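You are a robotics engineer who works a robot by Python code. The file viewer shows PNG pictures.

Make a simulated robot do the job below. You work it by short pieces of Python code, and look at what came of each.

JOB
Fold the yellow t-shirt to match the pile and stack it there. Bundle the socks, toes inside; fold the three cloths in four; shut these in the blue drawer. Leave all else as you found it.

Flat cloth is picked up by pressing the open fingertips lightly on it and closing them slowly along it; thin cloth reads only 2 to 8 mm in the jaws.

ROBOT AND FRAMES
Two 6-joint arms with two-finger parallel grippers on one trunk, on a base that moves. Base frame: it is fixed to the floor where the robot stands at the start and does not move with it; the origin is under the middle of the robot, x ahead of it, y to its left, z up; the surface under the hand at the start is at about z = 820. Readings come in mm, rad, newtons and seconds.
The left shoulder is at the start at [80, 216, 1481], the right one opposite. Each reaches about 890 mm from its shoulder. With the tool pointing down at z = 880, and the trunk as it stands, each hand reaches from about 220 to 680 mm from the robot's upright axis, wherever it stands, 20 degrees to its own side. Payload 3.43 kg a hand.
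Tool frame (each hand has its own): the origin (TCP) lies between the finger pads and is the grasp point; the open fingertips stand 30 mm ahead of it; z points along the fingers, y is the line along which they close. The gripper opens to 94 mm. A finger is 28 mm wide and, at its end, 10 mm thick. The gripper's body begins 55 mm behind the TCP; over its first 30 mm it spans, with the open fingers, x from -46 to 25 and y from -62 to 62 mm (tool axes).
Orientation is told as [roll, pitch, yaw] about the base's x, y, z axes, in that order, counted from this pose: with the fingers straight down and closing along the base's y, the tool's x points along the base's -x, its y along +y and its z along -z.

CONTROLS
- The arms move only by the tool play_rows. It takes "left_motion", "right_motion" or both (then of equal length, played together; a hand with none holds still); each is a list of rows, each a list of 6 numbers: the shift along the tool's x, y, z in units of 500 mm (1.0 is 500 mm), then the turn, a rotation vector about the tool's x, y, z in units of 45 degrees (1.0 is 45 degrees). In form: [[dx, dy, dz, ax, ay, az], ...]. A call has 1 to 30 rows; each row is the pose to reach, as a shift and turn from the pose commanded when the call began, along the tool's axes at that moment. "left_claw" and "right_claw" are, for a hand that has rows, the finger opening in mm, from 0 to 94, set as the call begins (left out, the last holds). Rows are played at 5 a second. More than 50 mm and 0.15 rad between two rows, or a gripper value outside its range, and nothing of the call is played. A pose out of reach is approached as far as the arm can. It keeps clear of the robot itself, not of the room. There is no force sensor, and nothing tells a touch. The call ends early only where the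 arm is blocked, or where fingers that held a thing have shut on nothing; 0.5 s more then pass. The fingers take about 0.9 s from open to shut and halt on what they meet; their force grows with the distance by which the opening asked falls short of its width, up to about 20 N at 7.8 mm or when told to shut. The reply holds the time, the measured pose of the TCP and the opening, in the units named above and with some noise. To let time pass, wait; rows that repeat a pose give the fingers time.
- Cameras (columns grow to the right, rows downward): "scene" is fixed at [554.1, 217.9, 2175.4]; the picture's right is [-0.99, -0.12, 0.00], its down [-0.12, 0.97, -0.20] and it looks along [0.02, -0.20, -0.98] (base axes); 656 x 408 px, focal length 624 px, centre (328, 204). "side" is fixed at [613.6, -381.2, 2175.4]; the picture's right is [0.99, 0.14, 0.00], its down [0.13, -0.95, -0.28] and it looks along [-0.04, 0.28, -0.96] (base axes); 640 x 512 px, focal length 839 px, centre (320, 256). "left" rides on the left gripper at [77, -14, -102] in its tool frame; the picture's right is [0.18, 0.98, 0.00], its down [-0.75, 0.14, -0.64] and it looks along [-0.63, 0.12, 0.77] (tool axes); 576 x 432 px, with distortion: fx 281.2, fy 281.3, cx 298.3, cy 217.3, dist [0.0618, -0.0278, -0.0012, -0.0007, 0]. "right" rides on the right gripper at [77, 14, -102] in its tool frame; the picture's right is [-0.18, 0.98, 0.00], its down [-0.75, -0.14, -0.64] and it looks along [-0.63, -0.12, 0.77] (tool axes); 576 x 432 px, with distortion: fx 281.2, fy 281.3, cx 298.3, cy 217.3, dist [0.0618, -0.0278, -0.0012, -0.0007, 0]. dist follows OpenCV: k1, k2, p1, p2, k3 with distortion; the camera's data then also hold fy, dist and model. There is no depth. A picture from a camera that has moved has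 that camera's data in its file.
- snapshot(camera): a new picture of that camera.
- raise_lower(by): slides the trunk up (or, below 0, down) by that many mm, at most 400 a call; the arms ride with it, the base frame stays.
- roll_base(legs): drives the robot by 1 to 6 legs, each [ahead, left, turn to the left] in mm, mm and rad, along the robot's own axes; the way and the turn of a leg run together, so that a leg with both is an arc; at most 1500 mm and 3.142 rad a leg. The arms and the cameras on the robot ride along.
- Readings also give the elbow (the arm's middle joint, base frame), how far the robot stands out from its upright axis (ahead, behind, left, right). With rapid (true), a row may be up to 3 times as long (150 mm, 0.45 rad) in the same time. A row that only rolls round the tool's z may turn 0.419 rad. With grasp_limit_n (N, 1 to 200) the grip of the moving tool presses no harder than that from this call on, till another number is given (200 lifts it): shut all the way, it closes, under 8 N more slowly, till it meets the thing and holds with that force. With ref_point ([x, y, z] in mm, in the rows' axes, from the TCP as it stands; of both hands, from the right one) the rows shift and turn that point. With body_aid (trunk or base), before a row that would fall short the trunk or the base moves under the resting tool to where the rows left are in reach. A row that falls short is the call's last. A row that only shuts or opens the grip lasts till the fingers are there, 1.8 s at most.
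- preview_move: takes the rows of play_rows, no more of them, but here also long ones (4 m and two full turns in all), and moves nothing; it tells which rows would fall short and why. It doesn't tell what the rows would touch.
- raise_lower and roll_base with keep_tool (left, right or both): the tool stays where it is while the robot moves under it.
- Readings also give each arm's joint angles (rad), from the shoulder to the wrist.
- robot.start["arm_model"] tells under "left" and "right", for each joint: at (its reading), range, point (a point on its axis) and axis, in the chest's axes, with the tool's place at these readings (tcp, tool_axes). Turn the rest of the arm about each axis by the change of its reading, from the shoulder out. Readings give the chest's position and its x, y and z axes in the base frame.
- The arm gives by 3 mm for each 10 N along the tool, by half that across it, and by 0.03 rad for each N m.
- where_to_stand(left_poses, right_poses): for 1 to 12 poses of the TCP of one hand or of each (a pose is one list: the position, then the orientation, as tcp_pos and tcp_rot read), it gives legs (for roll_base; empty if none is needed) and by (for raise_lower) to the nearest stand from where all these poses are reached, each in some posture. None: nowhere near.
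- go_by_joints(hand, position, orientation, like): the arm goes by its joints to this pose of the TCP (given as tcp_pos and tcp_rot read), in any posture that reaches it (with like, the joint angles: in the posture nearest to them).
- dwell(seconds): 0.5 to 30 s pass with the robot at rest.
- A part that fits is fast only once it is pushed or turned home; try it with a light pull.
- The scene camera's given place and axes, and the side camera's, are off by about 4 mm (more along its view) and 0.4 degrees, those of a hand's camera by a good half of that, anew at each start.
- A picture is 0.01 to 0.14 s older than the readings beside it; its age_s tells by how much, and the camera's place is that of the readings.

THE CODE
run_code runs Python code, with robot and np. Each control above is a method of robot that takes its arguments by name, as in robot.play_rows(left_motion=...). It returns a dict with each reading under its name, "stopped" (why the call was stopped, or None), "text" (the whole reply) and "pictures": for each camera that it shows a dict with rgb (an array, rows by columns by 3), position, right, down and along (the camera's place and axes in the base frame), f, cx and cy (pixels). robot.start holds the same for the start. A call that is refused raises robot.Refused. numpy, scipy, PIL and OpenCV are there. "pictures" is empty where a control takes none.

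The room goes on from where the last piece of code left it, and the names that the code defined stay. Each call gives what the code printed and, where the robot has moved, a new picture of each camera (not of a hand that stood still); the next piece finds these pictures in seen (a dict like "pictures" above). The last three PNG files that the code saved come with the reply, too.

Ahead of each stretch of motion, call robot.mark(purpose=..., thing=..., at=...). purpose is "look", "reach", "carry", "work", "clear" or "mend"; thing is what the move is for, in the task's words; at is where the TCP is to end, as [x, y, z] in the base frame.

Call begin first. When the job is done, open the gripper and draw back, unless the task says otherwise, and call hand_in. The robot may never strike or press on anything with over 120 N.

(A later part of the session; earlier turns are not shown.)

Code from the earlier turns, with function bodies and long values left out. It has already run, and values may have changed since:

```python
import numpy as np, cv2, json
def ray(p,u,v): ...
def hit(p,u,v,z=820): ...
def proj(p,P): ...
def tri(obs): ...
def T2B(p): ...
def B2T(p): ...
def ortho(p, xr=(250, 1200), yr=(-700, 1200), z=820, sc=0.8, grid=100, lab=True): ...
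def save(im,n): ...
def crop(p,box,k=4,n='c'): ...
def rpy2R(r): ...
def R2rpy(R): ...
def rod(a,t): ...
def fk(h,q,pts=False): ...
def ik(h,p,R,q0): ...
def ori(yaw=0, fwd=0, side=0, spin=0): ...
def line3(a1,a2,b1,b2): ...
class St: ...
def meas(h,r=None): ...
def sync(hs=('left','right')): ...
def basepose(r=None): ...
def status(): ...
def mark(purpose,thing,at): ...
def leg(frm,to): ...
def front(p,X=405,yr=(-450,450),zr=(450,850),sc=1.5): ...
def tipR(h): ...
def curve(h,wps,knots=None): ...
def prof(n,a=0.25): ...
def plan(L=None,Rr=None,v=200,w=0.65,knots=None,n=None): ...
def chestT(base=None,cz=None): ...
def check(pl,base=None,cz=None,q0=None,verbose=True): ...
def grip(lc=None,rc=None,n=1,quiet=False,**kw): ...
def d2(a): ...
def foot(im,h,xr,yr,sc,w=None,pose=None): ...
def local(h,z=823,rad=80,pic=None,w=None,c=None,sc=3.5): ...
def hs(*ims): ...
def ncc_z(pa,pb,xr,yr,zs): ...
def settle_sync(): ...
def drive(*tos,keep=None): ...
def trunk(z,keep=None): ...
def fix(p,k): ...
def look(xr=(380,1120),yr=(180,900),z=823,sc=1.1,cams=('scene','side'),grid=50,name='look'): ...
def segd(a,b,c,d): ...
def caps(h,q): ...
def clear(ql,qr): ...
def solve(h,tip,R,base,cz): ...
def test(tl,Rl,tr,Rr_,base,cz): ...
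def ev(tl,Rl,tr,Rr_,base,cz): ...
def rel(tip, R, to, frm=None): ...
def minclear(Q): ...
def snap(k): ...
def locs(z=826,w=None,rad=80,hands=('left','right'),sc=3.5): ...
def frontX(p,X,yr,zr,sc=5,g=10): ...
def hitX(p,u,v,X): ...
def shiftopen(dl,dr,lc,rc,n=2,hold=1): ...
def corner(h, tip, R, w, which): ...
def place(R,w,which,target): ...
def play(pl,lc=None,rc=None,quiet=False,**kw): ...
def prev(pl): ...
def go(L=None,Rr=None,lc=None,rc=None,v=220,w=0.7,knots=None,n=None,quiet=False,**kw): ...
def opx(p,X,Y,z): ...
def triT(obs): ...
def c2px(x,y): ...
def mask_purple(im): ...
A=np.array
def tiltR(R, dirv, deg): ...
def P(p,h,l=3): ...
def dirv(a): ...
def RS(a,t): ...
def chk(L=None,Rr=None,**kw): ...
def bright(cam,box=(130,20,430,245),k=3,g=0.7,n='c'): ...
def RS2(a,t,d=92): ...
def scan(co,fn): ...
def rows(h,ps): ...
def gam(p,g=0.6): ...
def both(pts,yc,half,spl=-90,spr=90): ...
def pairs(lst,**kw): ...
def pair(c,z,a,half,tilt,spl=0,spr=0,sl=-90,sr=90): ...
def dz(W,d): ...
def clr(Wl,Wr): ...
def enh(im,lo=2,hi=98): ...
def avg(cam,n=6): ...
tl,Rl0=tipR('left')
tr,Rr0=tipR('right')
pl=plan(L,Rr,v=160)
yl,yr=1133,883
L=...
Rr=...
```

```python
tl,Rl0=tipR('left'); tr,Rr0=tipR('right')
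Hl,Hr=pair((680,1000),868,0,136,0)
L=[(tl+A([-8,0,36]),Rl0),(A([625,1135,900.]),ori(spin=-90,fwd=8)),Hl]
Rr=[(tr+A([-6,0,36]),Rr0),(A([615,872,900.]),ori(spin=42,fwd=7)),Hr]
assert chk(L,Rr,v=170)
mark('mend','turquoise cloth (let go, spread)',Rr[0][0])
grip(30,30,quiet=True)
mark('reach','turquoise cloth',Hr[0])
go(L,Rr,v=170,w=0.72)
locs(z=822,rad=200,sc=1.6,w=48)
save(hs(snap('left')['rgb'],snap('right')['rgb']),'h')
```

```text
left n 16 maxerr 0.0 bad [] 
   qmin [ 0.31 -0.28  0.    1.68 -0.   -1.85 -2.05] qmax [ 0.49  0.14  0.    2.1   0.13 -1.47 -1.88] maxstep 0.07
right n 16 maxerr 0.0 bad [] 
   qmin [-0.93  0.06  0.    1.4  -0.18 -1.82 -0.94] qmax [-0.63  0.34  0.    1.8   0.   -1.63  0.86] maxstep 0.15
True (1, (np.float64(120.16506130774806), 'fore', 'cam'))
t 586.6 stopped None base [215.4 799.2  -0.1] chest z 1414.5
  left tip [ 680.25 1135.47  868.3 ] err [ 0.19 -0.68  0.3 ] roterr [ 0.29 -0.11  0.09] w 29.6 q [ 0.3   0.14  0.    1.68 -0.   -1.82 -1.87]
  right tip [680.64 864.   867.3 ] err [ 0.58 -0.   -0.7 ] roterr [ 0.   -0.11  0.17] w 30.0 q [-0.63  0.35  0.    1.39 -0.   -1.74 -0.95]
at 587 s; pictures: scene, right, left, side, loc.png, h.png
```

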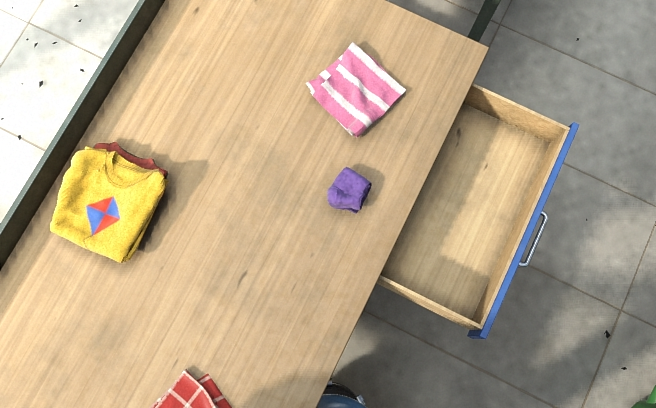

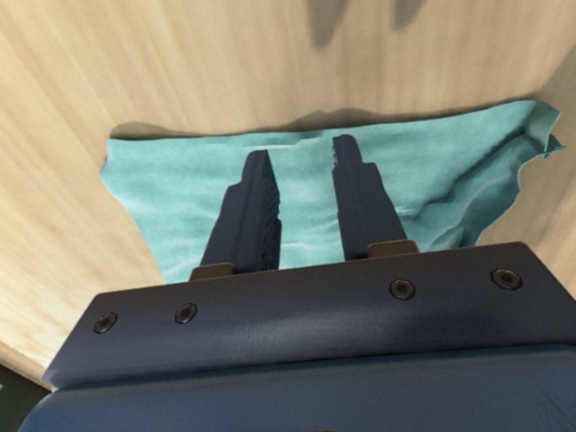

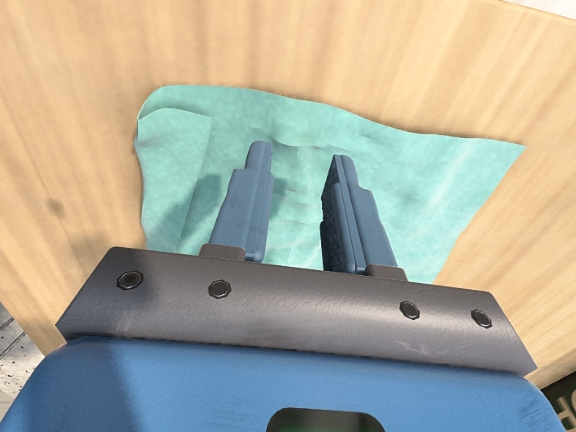

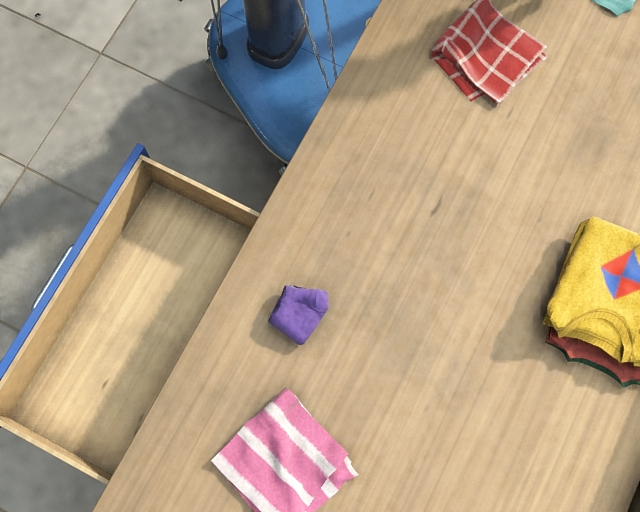

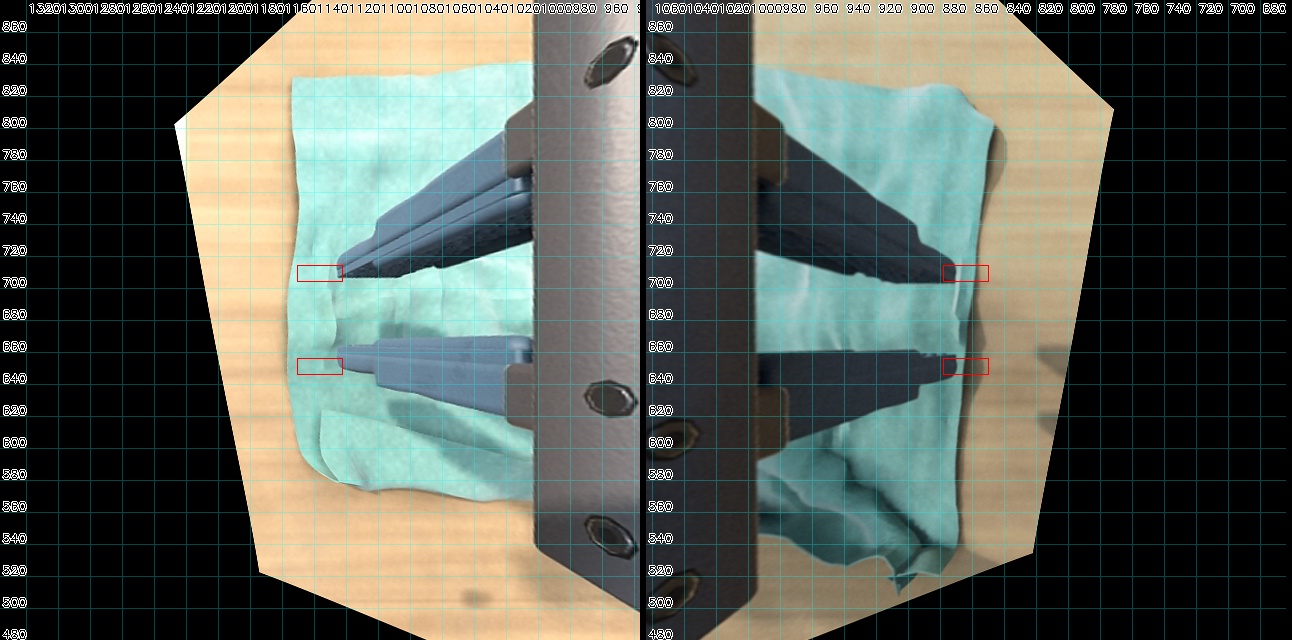

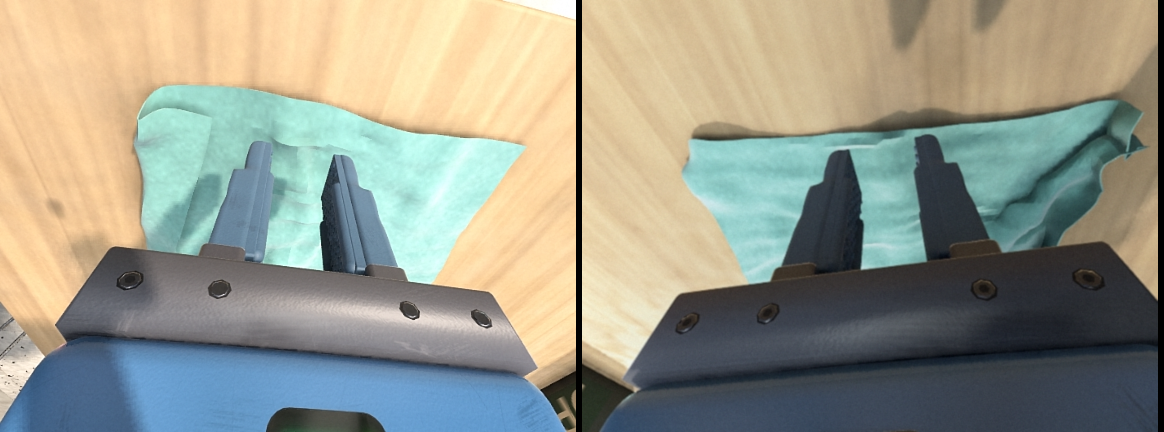

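```python
PL=A([672.5,1135,820.3]); PR=A([670,877.5,820.2])
mark('reach','turquoise cloth',PR)
go([(PL+A([1,0,20]),Hl[1]),(PL,Hl[1])],[(PR+A([1,-1,20]),Hr[1]),(PR,Hr[1])],lc=46,rc=46,v=70)
mark('work','turquoise cloth',PR)
grip(0,0,grasp_limit_n=7.6)
save(hs(snap('left')['rgb'],snap('right')['rgb']),'h')
```

```text
t 587.9 stopped None base [215.4 799.2  -0.1] chest z 1414.7
  left tip [ 672.95 1134.6   821.9 ] err [ 0.36 -0.55  1.6 ] roterr [ 0.29 -0.17  0.09] w 45.6 q [ 0.3   0.11  0.    1.57 -0.   -1.68 -1.87]
  right tip [670.78 878.24 821.3 ] err [0.72 0.74 1.1 ] roterr [-0.   -0.11 -0.28] w 46.0 q [-0.66  0.35  0.    1.23 -0.   -1.59 -0.9 ]
t 591.1 stopped None base [215.3 799.3  -0.1] chest z 1414.6
  left tip [ 672.2  1134.33  821.9 ] err [-0.39 -0.82  1.6 ] roterr [ 0.29 -0.17  0.09] w 2.4 q [ 0.3   0.11  0.    1.57 -0.   -1.68 -1.87]
  right tip [670.54 878.11 821.2 ] err [0.66 0.61 1.  ] roterr [ 0.    0.23 -0.23] w 2.4 q [-0.66  0.36  0.    1.23  0.   -1.59 -0.91]
at 591 s; pictures: scene, right, left, side, h.png
```

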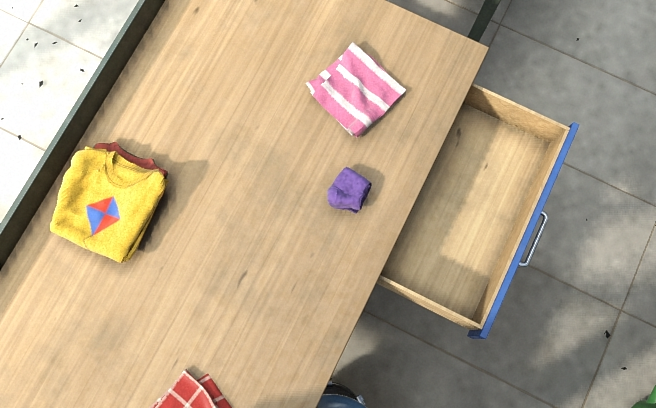

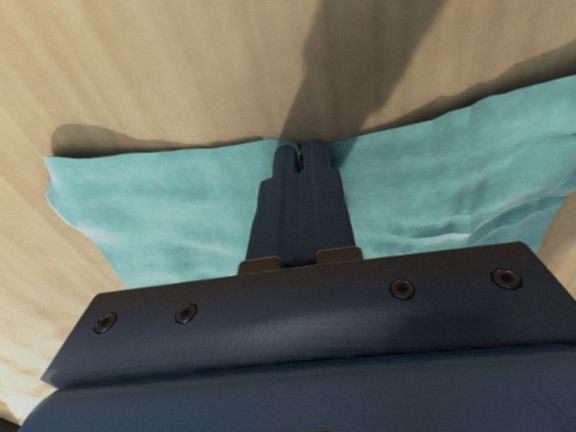

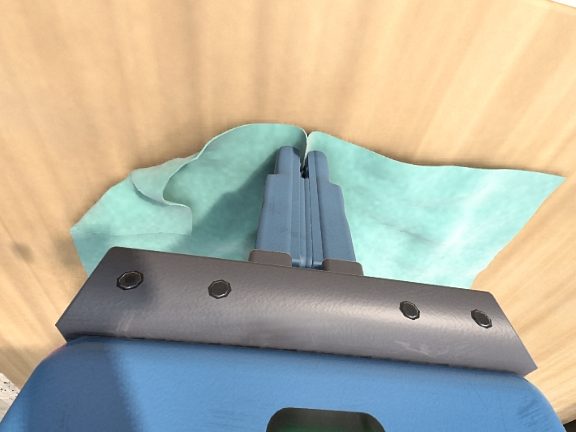

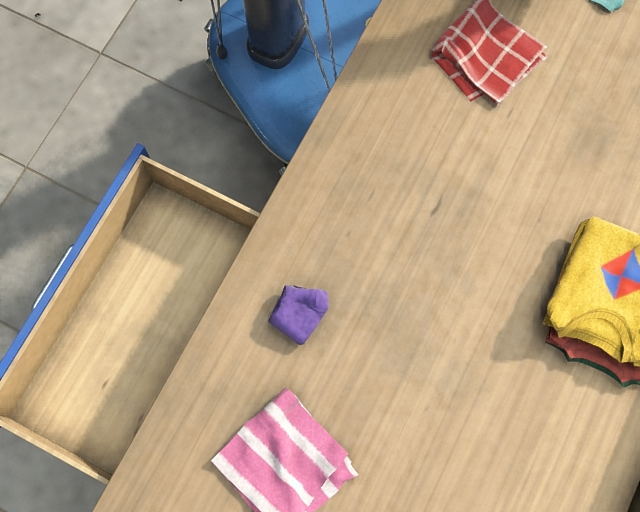

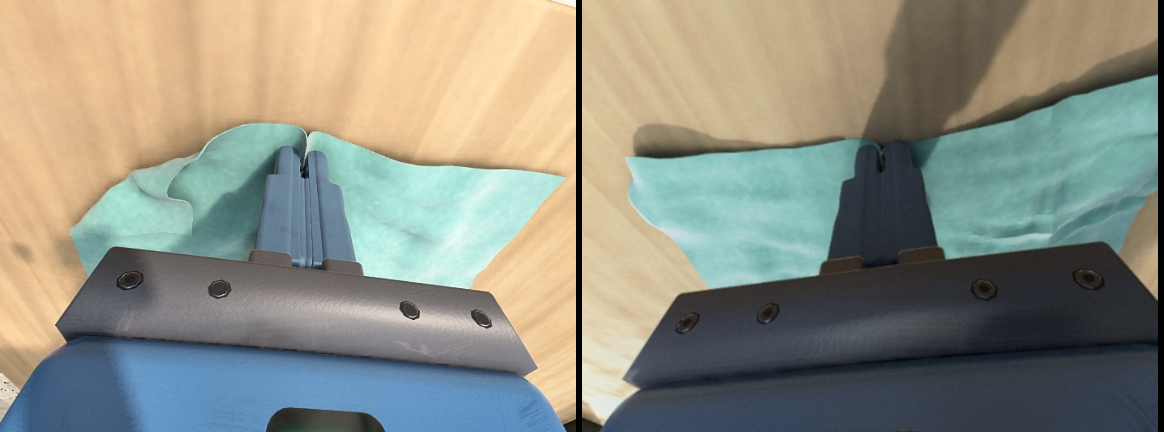

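```python
c0=(671.3,1006)
up=[(c0,860,0,129,2,0,0),((676,1010),935,6,130,8,3,3),((695,1024),992,24,132,17,7,6),((731,1045),1004,54,133,23,9,8)]
L,Rr=pairs(up)
assert chk(L,Rr,v=160)
mark('work','turquoise cloth',Rr[-1][0])
go(L,Rr,lc=0,rc=0,v=160,grasp_limit_n=200)
bright('left',box=(150,0,400,260),k=3,g=0.8,n='c1'); bright('right',box=(230,0,480,260),k=3,g=0.8,n='c2')
```

```text
left n 14 maxerr 0.0 bad [] 
   qmin [ 0.23 -0.16  0.    1.6  -0.14 -1.95 -1.88] qmax [ 0.44  0.1   0.    2.4   0.14 -1.7  -0.95] maxstep 0.13
right n 14 maxerr 0.0 bad [] 
   qmin [-0.67  0.31  0.    1.06 -0.03 -1.81 -2.  ] qmax [-0.51  0.76  0.    1.66  0.29 -1.51 -0.9 ] maxstep 0.13
True (0, (np.float64(150.88175692998848), 'fore', 'wrist'))
t 595.0 stopped None base [215.4 799.2  -0.1] chest z 1414.5
  left tip [ 624.15 1122.99 1004.34] err [ 0.69 -0.16  0.32] roterr [ 0.03 -0.06 -0.22] w 2.4 q [ 0.22 -0.15  0.    2.39 -0.14 -1.82 -0.95]
  right tip [ 839.32  967.07 1003.45] err [ 0.7   0.27 -0.55] roterr [-0.04 -0.07  0.04] w 2.4 q [-0.51  0.76  0.    1.05  0.29 -1.5  -2.01]
at 595 s; pictures: scene, right, left, side, c1.png, c2.png
```

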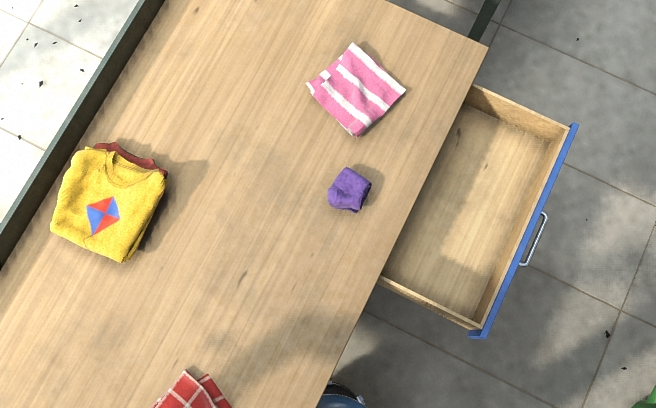

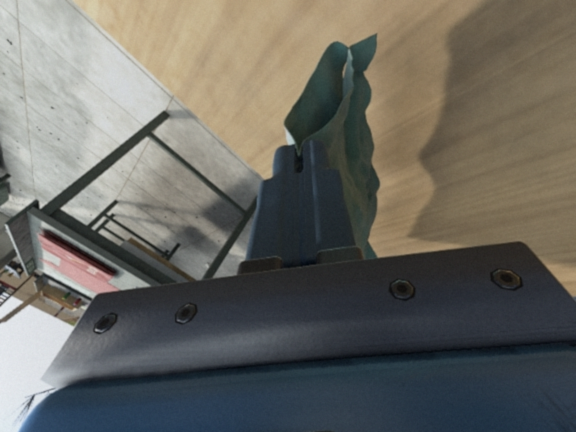

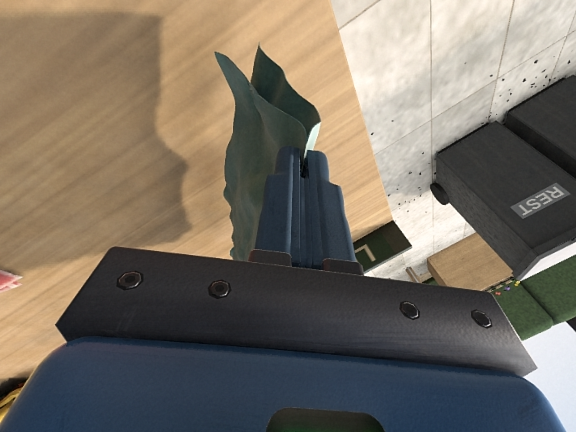

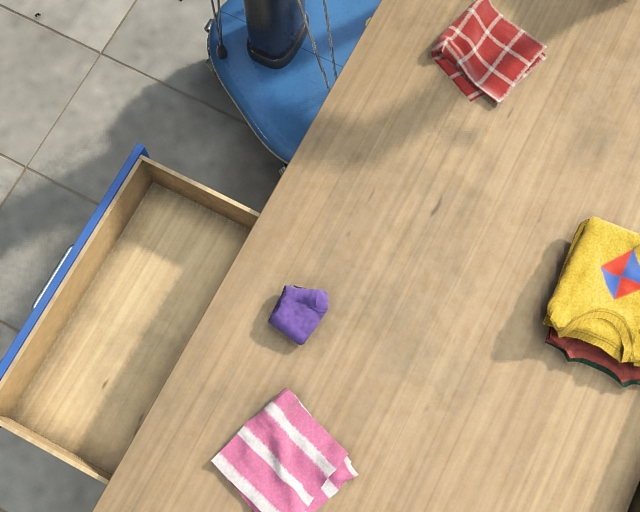

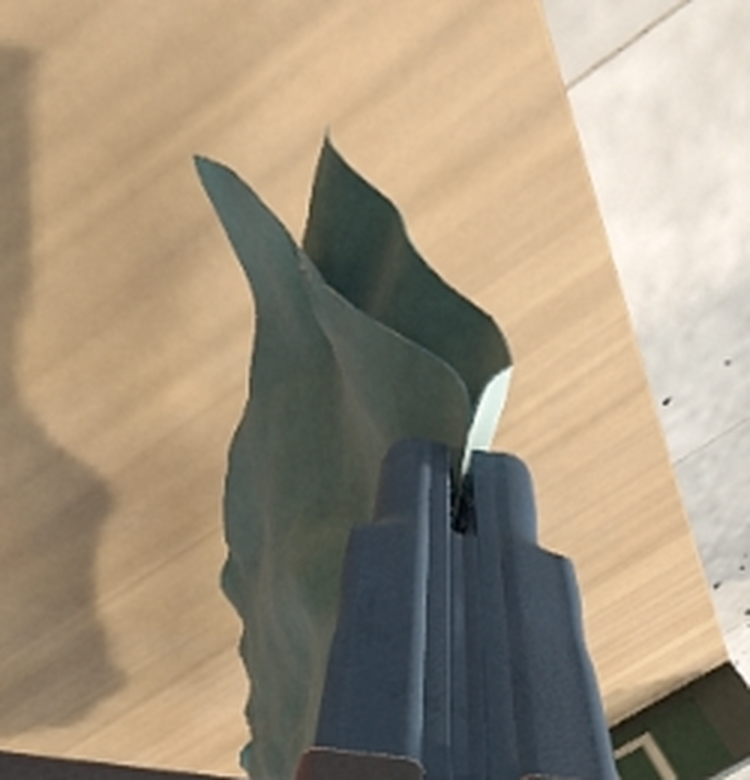

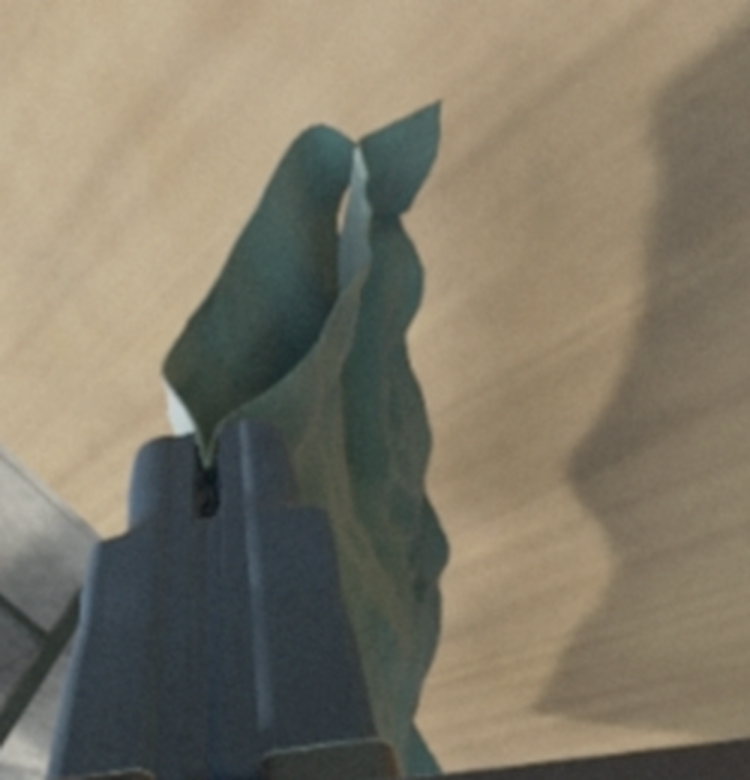

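```python
dn=[((752,1074),978,54,133,25,9,8),((742,1060),963,54,133,27,9,8),((694,994),940,54,133,26,8,7),((651,935),872,54,133,23,7,6),((625,900),833,54,133,21,6,6)]
L,Rr=pairs(dn)
assert chk(L,Rr,v=120)
mark('work','turquoise cloth',Rr[-1][0])
go(L,Rr,v=120)
save(hs(snap('left')['rgb'],snap('right')['rgb']),'h')
locs(z=824,rad=190,sc=1.6)
```

```text
left n 16 maxerr 0.0 bad [] 
   qmin [-0.53 -0.5   0.    2.1  -0.35 -1.8  -1.  ] qmax [ 0.3  -0.13  0.    2.37 -0.12 -1.46 -0.1 ] maxstep 0.09
right n 16 maxerr 0.0 bad [] 
   qmin [-0.53  0.23  0.    0.77  0.29 -1.46 -2.19] qmax [-0.37  0.87  0.    1.4   0.33 -1.29 -2.01] maxstep 0.13
True (15, (np.float64(170.2526196492521), 'wrist', 'fore'))
t 598.7 stopped None base [215.4 799.2  -0.1] chest z 1414.5
  left tip [518.1  977.76 833.46] err [ 0.59 -0.31  0.45] roterr [-0.2  -0.22 -0.07] w 2.4 q [-0.53 -0.5   0.    2.1  -0.35 -1.46 -0.1 ]
  right tip [732.98 821.8  833.24] err [ 0.38 -0.01  0.25] roterr [-0.01  0.02 -0.06] w 2.4 q [-0.36  0.23  0.    1.4   0.29 -1.38 -2.19]
at 599 s; pictures: scene, right, left, side, h.png, loc.png
```

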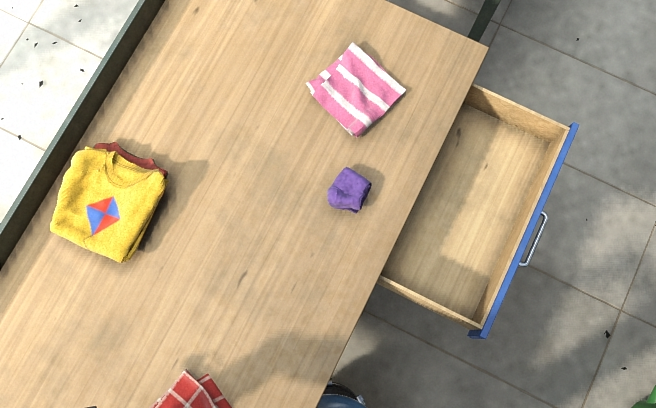

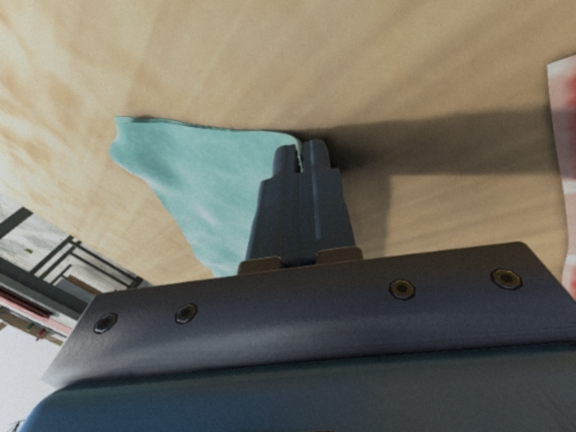

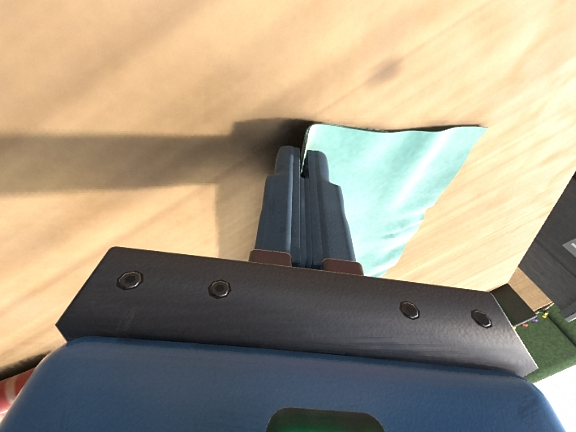

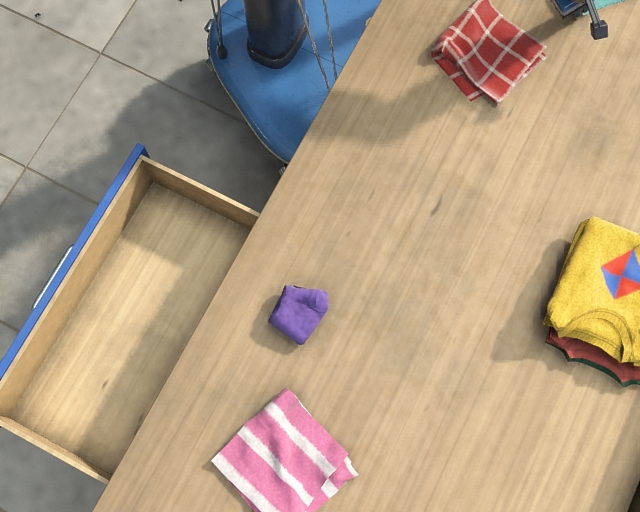

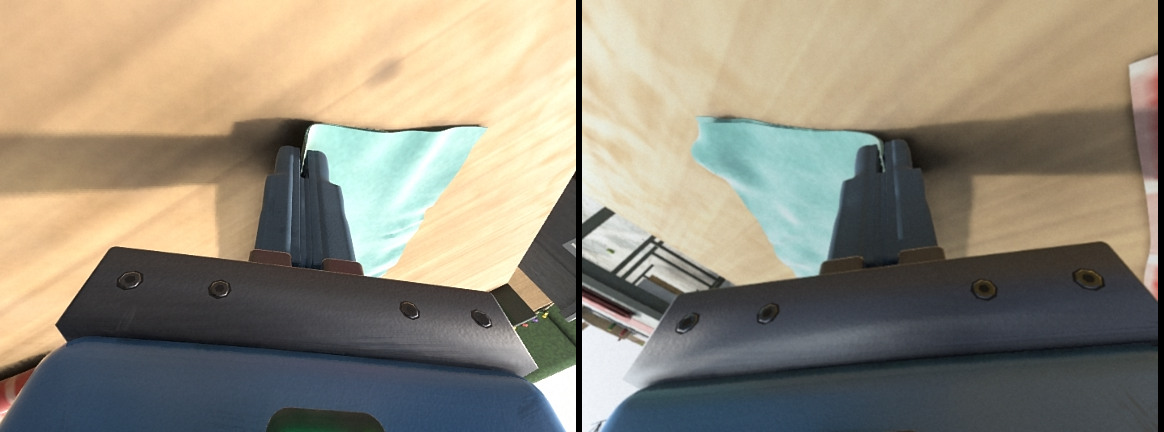

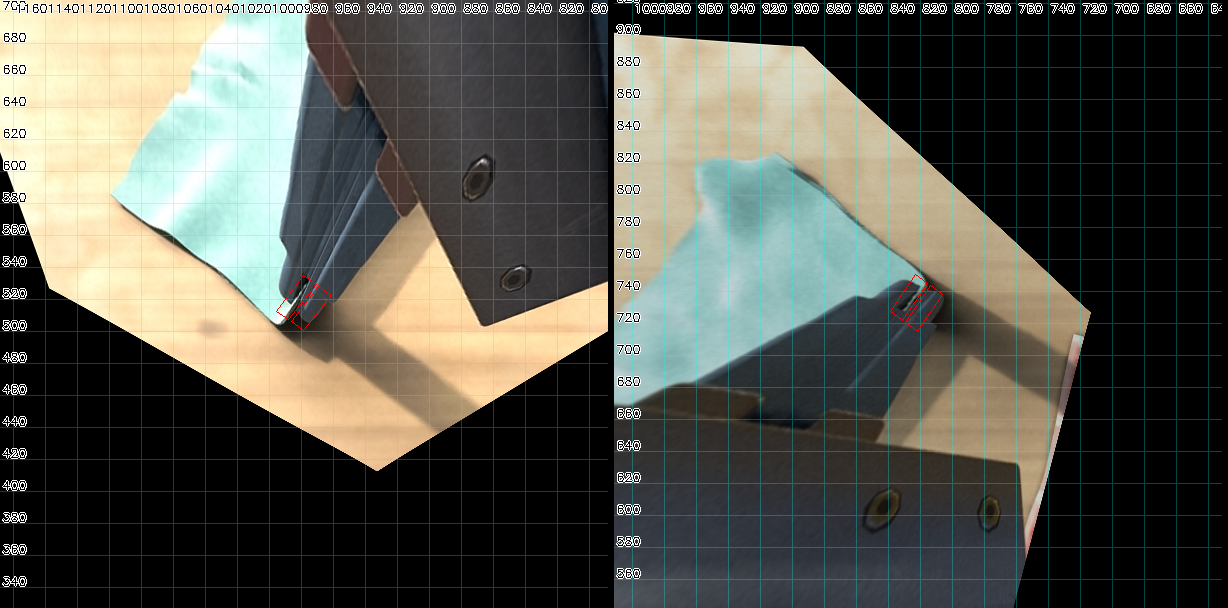

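```python
pl_,Rl_=tipR('left'); pr_,Rr_=tipR('right')
Hl,Hr=pair((665.5,956),868,-36,66,0,0,8)
L=[(pl_-32*Rl_[:,2],Rl_),(A([588,1040,892.]),ori(spin=-80,fwd=8)),Hl]
Rr=[(pr_-32*Rr_[:,2],Rr_),(A([683,845,892.]),ori(spin=99,fwd=8)),Hr]
assert chk(L,Rr,v=200) and prev(plan(L,Rr,v=200))
mark('clear','turquoise cloth',Rr[0][0])
grip(24,24,quiet=True)
mark('reach','turquoise cloth',Hr[0])
go(L,Rr,v=200)
locs(z=823,rad=200,sc=1.6)
bright('left',box=(0,50,576,290),k=2,g=1.6,n='c1')
save(hs(snap('left')['rgb'],snap('right')['rgb']),'h')
```

```text
left n 17 maxerr 0.0 bad [] 
   qmin [-0.59 -0.52  0.    1.66 -0.36 -1.84 -2.19] qmax [ 0.1   0.15  0.    2.27  0.02 -1.49 -0.07] maxstep 0.27
right n 17 maxerr 0.0 bad [] 
   qmin [-0.75  0.19  0.    1.44 -0.08 -1.74 -2.18] qmax [-0.35  0.25  0.    1.64  0.29 -1.42 -0.19] maxstep 0.16
True (16, (np.float64(40.93023208022717), 'fore', 'wrist'))
t 603.2 stopped None base [215.4 799.2  -0.1] chest z 1414.5
  left tip [ 704.89 1008.86  868.4 ] err [ 0.61 -0.62  0.4 ] roterr [0.16 0.03 0.11] w 24.4 q [-0.02  0.16  0.    1.66 -0.   -1.81 -2.18]
  right tip [627.71 903.2  867.59] err [ 0.98  0.59 -0.41] roterr [ 0.02 -0.01 -0.21] w 24.4 q [-0.75  0.21  0.    1.58  0.03 -1.65 -0.19]
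at 603 s; pictures: scene, right, left, side, loc.png, c1.png, h.png
```

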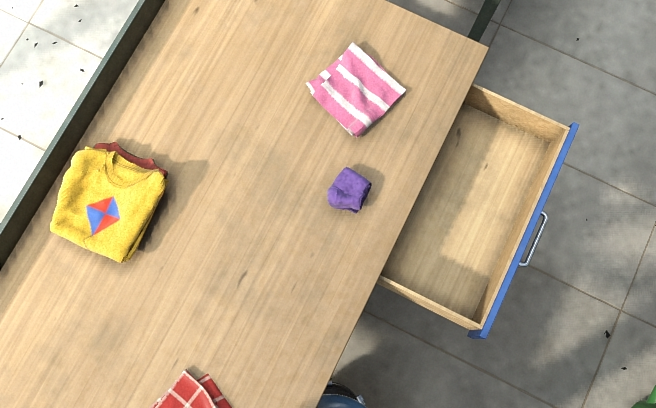

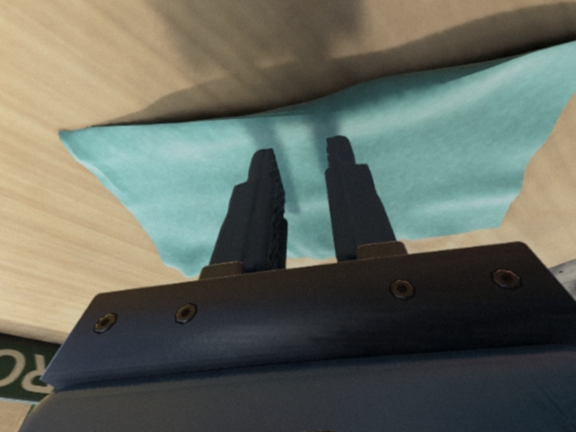

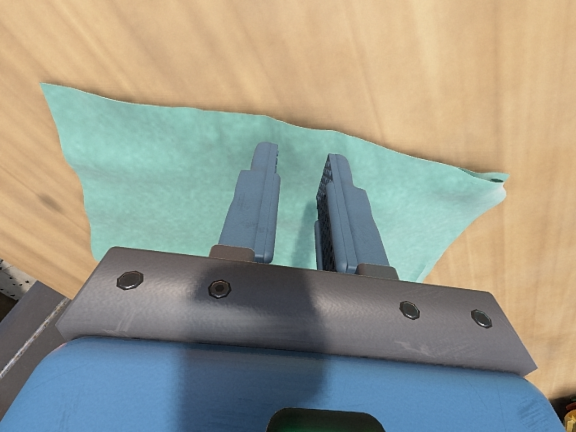

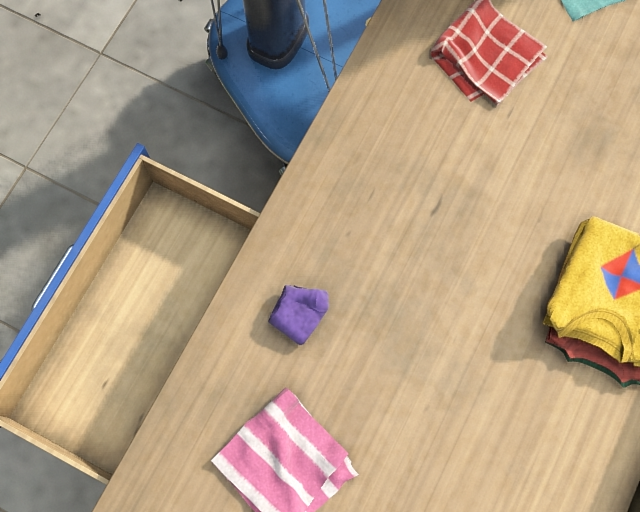

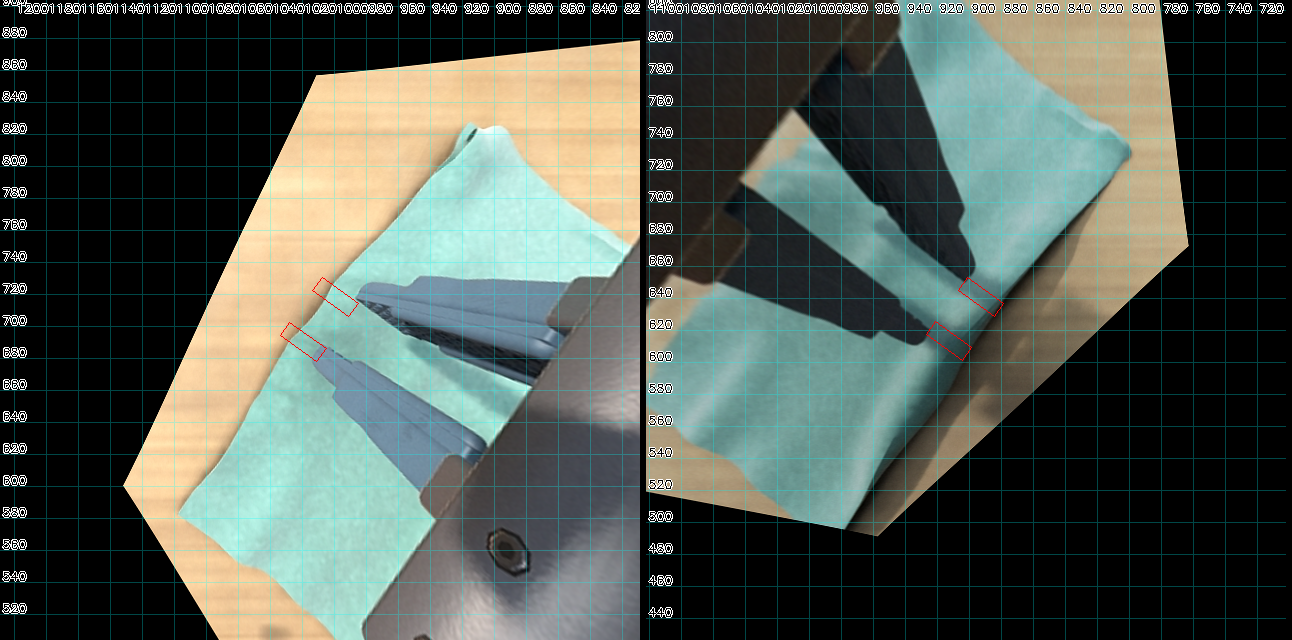

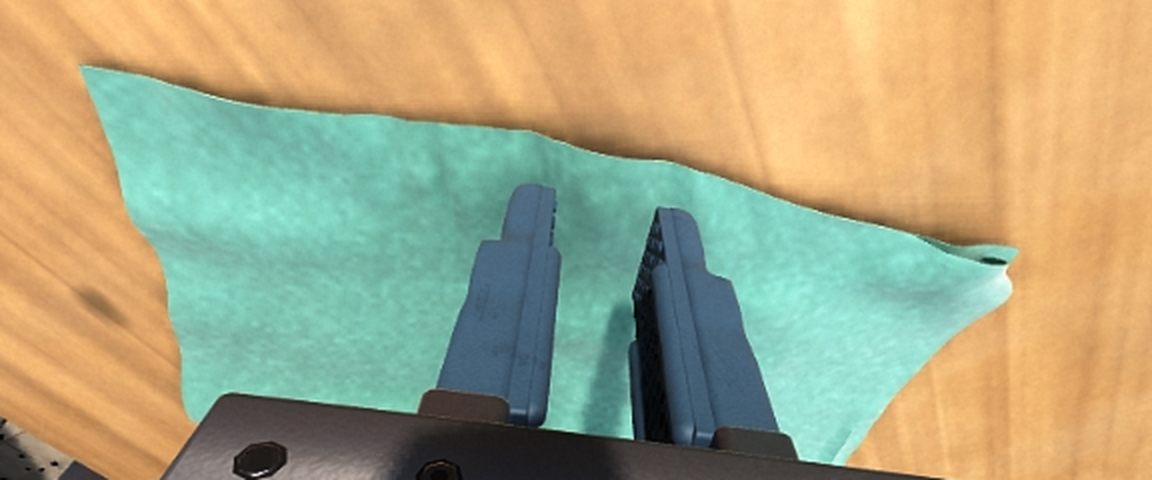

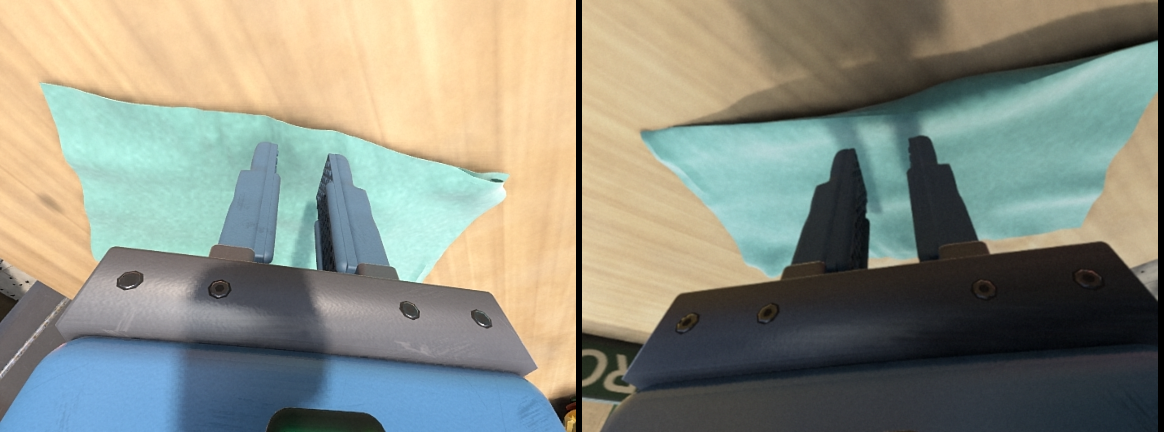

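```python
Rr2=tiltR(ori(spin=-36+90),dirv(54),-5)
PR=A([626.7,902.6,821.7])+dirv(54)*2+dirv(-36)*2
print(clr(tipR('left'),(PR,Rr2)))
mark('reach','turquoise cloth',PR)
go(None,[(PR+A([0,0,28]),Rr2),(PR,Rr2)],rc=46,v=50)
bright('right',box=(160,70,440,250),k=4,g=0.9,n='c')
```

```text
(array([-0.01,  0.15,  0.  ,  1.66,  0.  , -1.81, -2.19]), array([-0.76,  0.24,  0.  ,  1.39,  0.02, -1.55, -0.19]), np.float64(0.0), (0, (np.float64(35.39274716030954), 'fore', 'wrist')))
t 604.6 stopped None base [215.4 799.2  -0.1] chest z 1414.6
  left tip [ 704.59 1008.91  868.5 ] err [ 0.26 -0.53  0.5 ] roterr [ 0.09 -0.07  0.23] w 24.4 q [-0.02  0.16  0.    1.66 -0.   -1.81 -2.18]
  right tip [630.38 903.61 822.61] err [0.89 0.68 0.91] roterr [-0.22  0.02 -0.22] w 46.0 q [-0.75  0.25  0.    1.39  0.01 -1.55 -0.19]
at 605 s; pictures: scene, right, side, c.png
```

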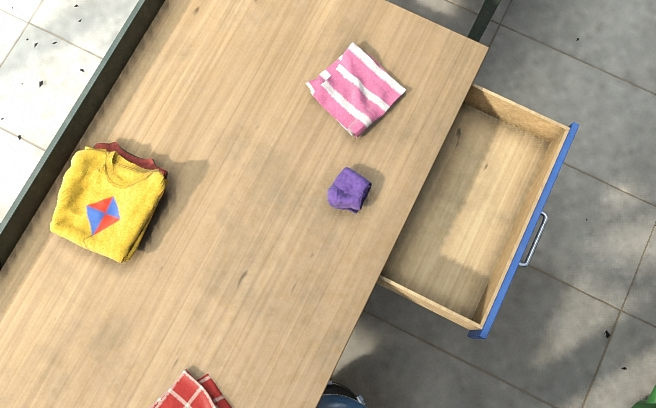

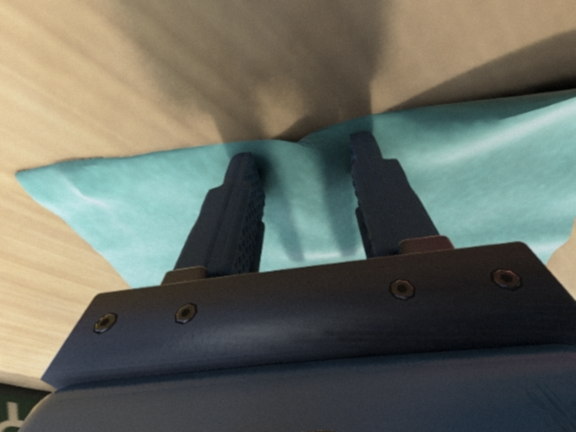

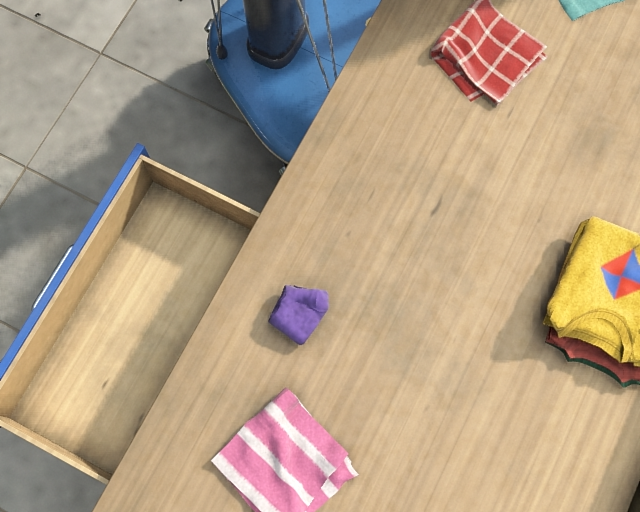

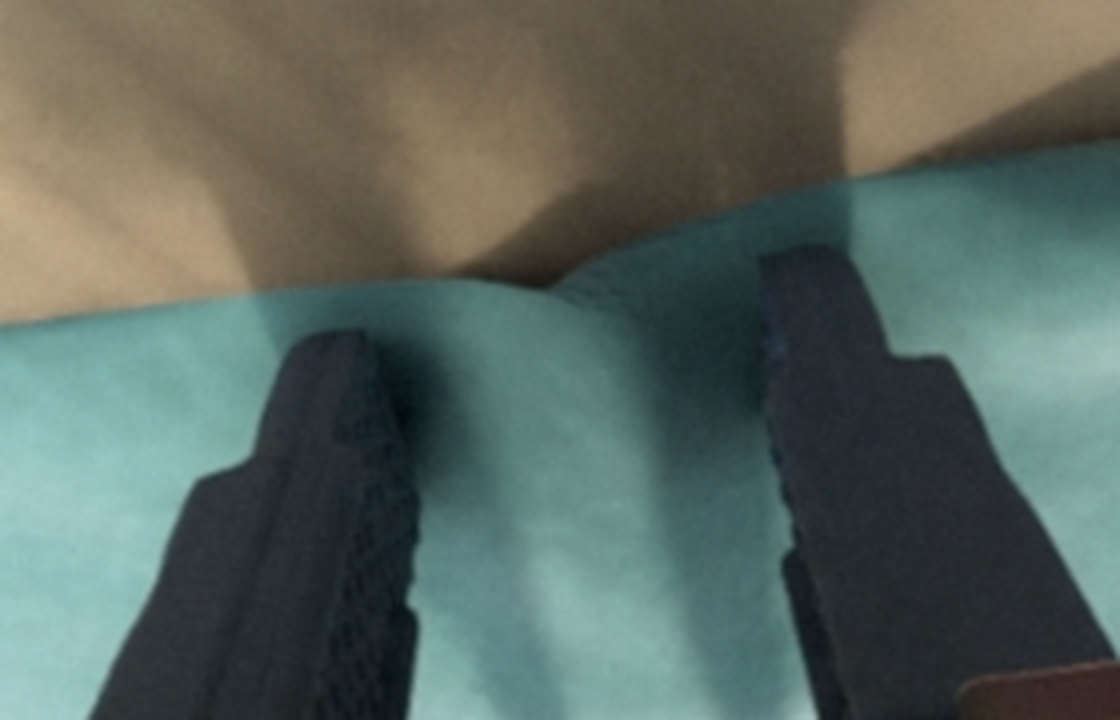

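```python
mark('work','turquoise cloth',PR)
grip(None,0,grasp_limit_n=7.6)
bright('right',box=(160,70,440,250),k=4,g=0.9,n='c')
bright('left',box=(0,50,576,290),k=2,g=1.6,n='c1')
locs(z=823,rad=200,sc=1.6,w=80)
```

```text
t 608.0 stopped None base [215.4 799.2  -0.1] chest z 1414.6
  left tip [ 704.53 1008.78  868.5 ] err [ 0.2  -0.66  0.5 ] roterr [ 0.09 -0.07  0.23] w 24.4 q [-0.02  0.16  0.    1.66 -0.   -1.81 -2.18]
  right tip [630.42 903.65 822.61] err [0.89 0.68 0.91] roterr [-0.13 -0.05 -0.33] w 2.4 q [-0.75  0.25  0.    1.39  0.01 -1.55 -0.19]
at 608 s; pictures: scene, right, side, c.png, c1.png, loc.png
```

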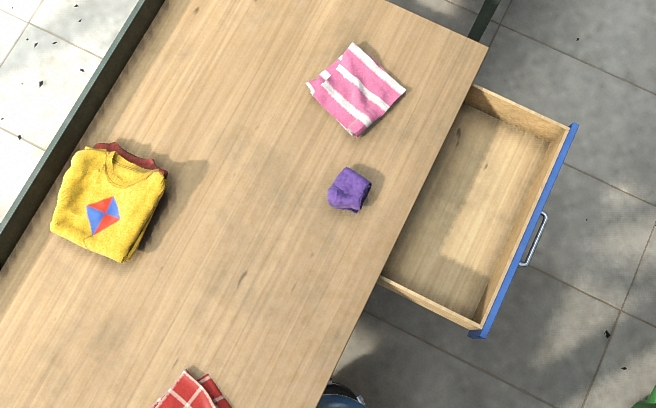

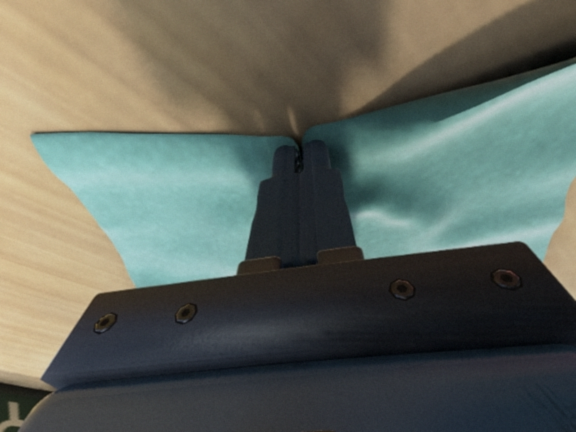

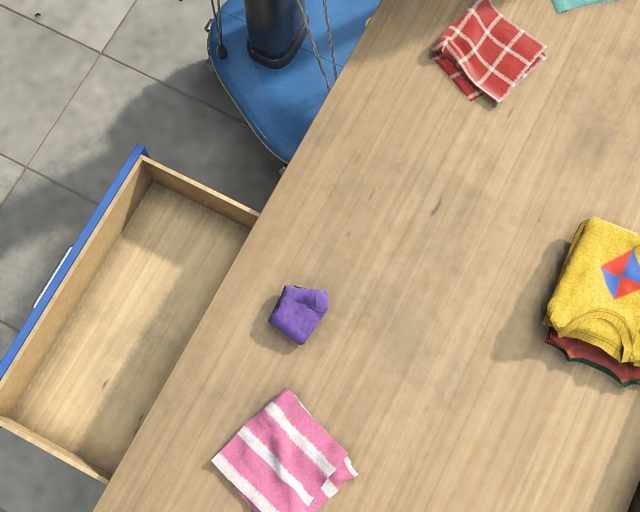

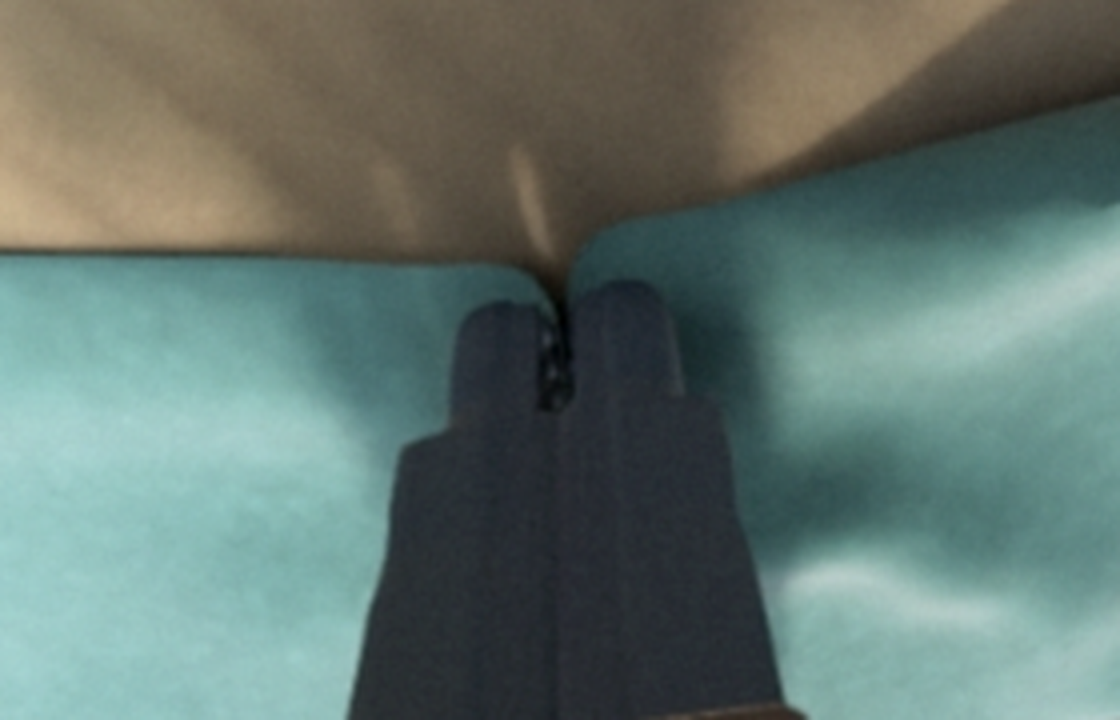

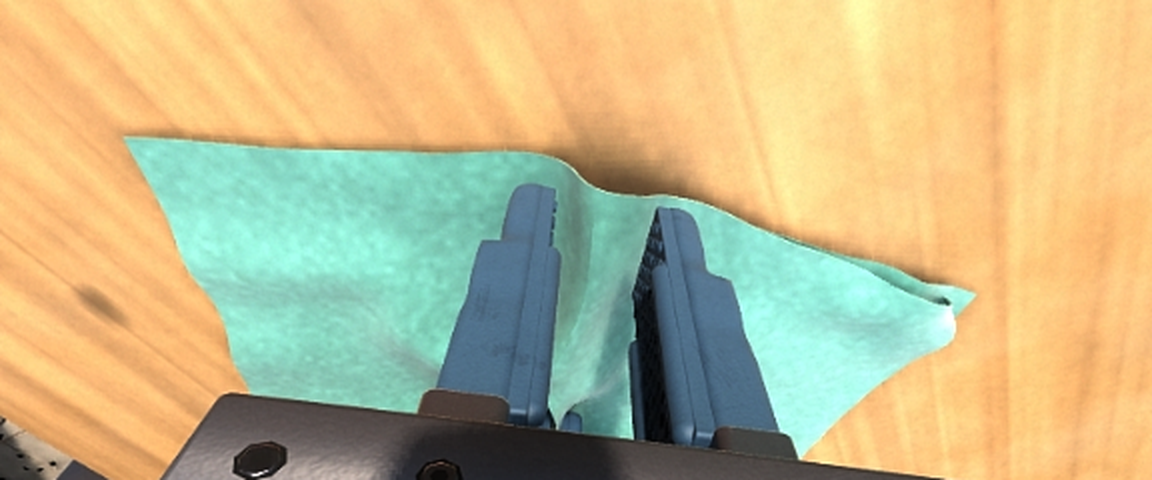

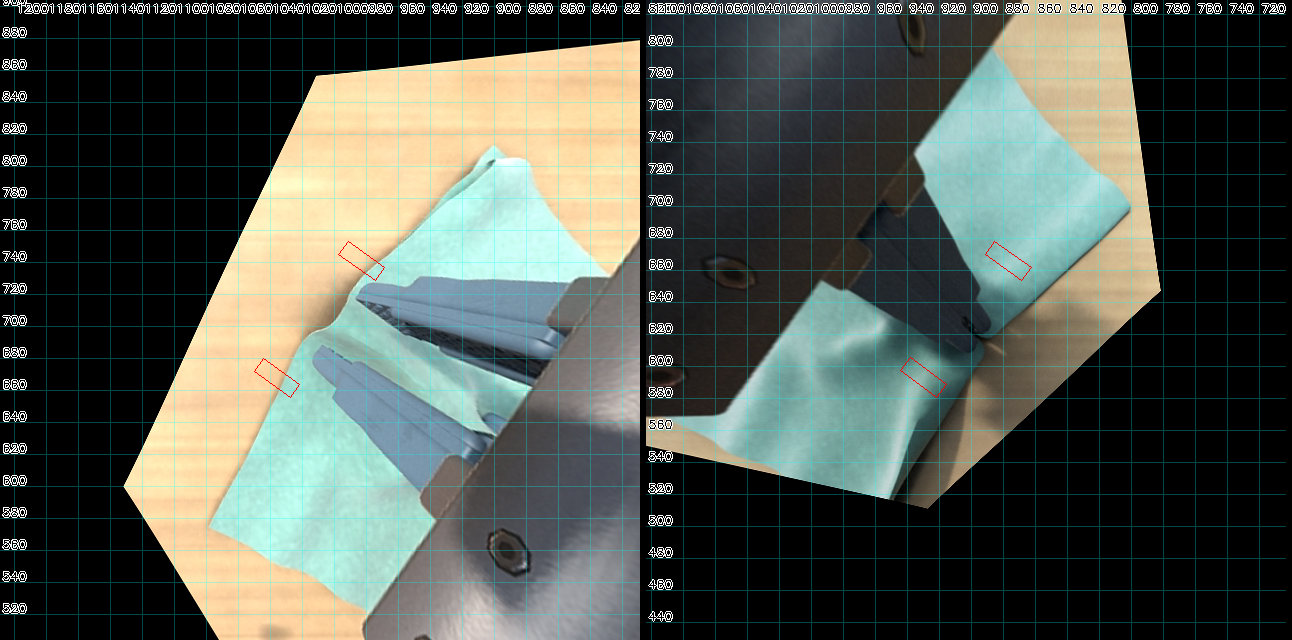

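```python
Rr3=tiltR(ori(spin=-36+90),dirv(54),-10)
PR3=A([PR[0],PR[1],824.5])
Rl2=ori(spin=-37-90)
PL=A([704.3,1009.4,820.5])+dirv(54)*-22+dirv(-36)*4.5
L=[(PL+A([4,6,28]),Rl2),(PL,Rl2)]
assert chk(L,[(PR3,Rr3)],v=55)
mark('reach','turquoise cloth',PL)
go(L,[(PR3,Rr3)],lc=84,rc=0,v=55,grasp_limit_n=200)
bright('left',box=(120,70,480,280),k=3,g=1.8,n='c0')
save(hs(snap('left')['rgb'],snap('right')['rgb']),'h')
```

```text
left n 6 maxerr 0.0 bad [] 
   qmin [-0.06  0.12  0.    1.55  0.   -1.8  -2.18] qmax [-0.02  0.15  0.    1.65  0.   -1.67 -2.15] maxstep 0.03
right n 6 maxerr 0.0 bad [] 
   qmin [-0.75  0.18  0.    1.4   0.02 -1.54 -0.2 ] qmax [-0.75  0.24  0.    1.47  0.03 -1.49 -0.19] maxstep 0.02
True (3, (np.float64(28.1867965285374), 'fore', 'wrist'))
t 609.6 stopped None base [215.4 799.2  -0.1] chest z 1414.6
  left tip [695.69 988.29 822.6 ] err [ 0.56 -0.72  2.1 ] roterr [ 0.11 -0.23  0.02] w 83.6 q [-0.07  0.13  0.    1.55 -0.   -1.68 -2.15]
  right tip [629.88 902.99 824.74] err [0.4  0.07 0.26] roterr [-0.23  0.03  0.  ] w 2.4 q [-0.74  0.19  0.    1.47  0.03 -1.49 -0.2 ]
at 610 s; pictures: scene, right, left, side, c0.png, h.png
```

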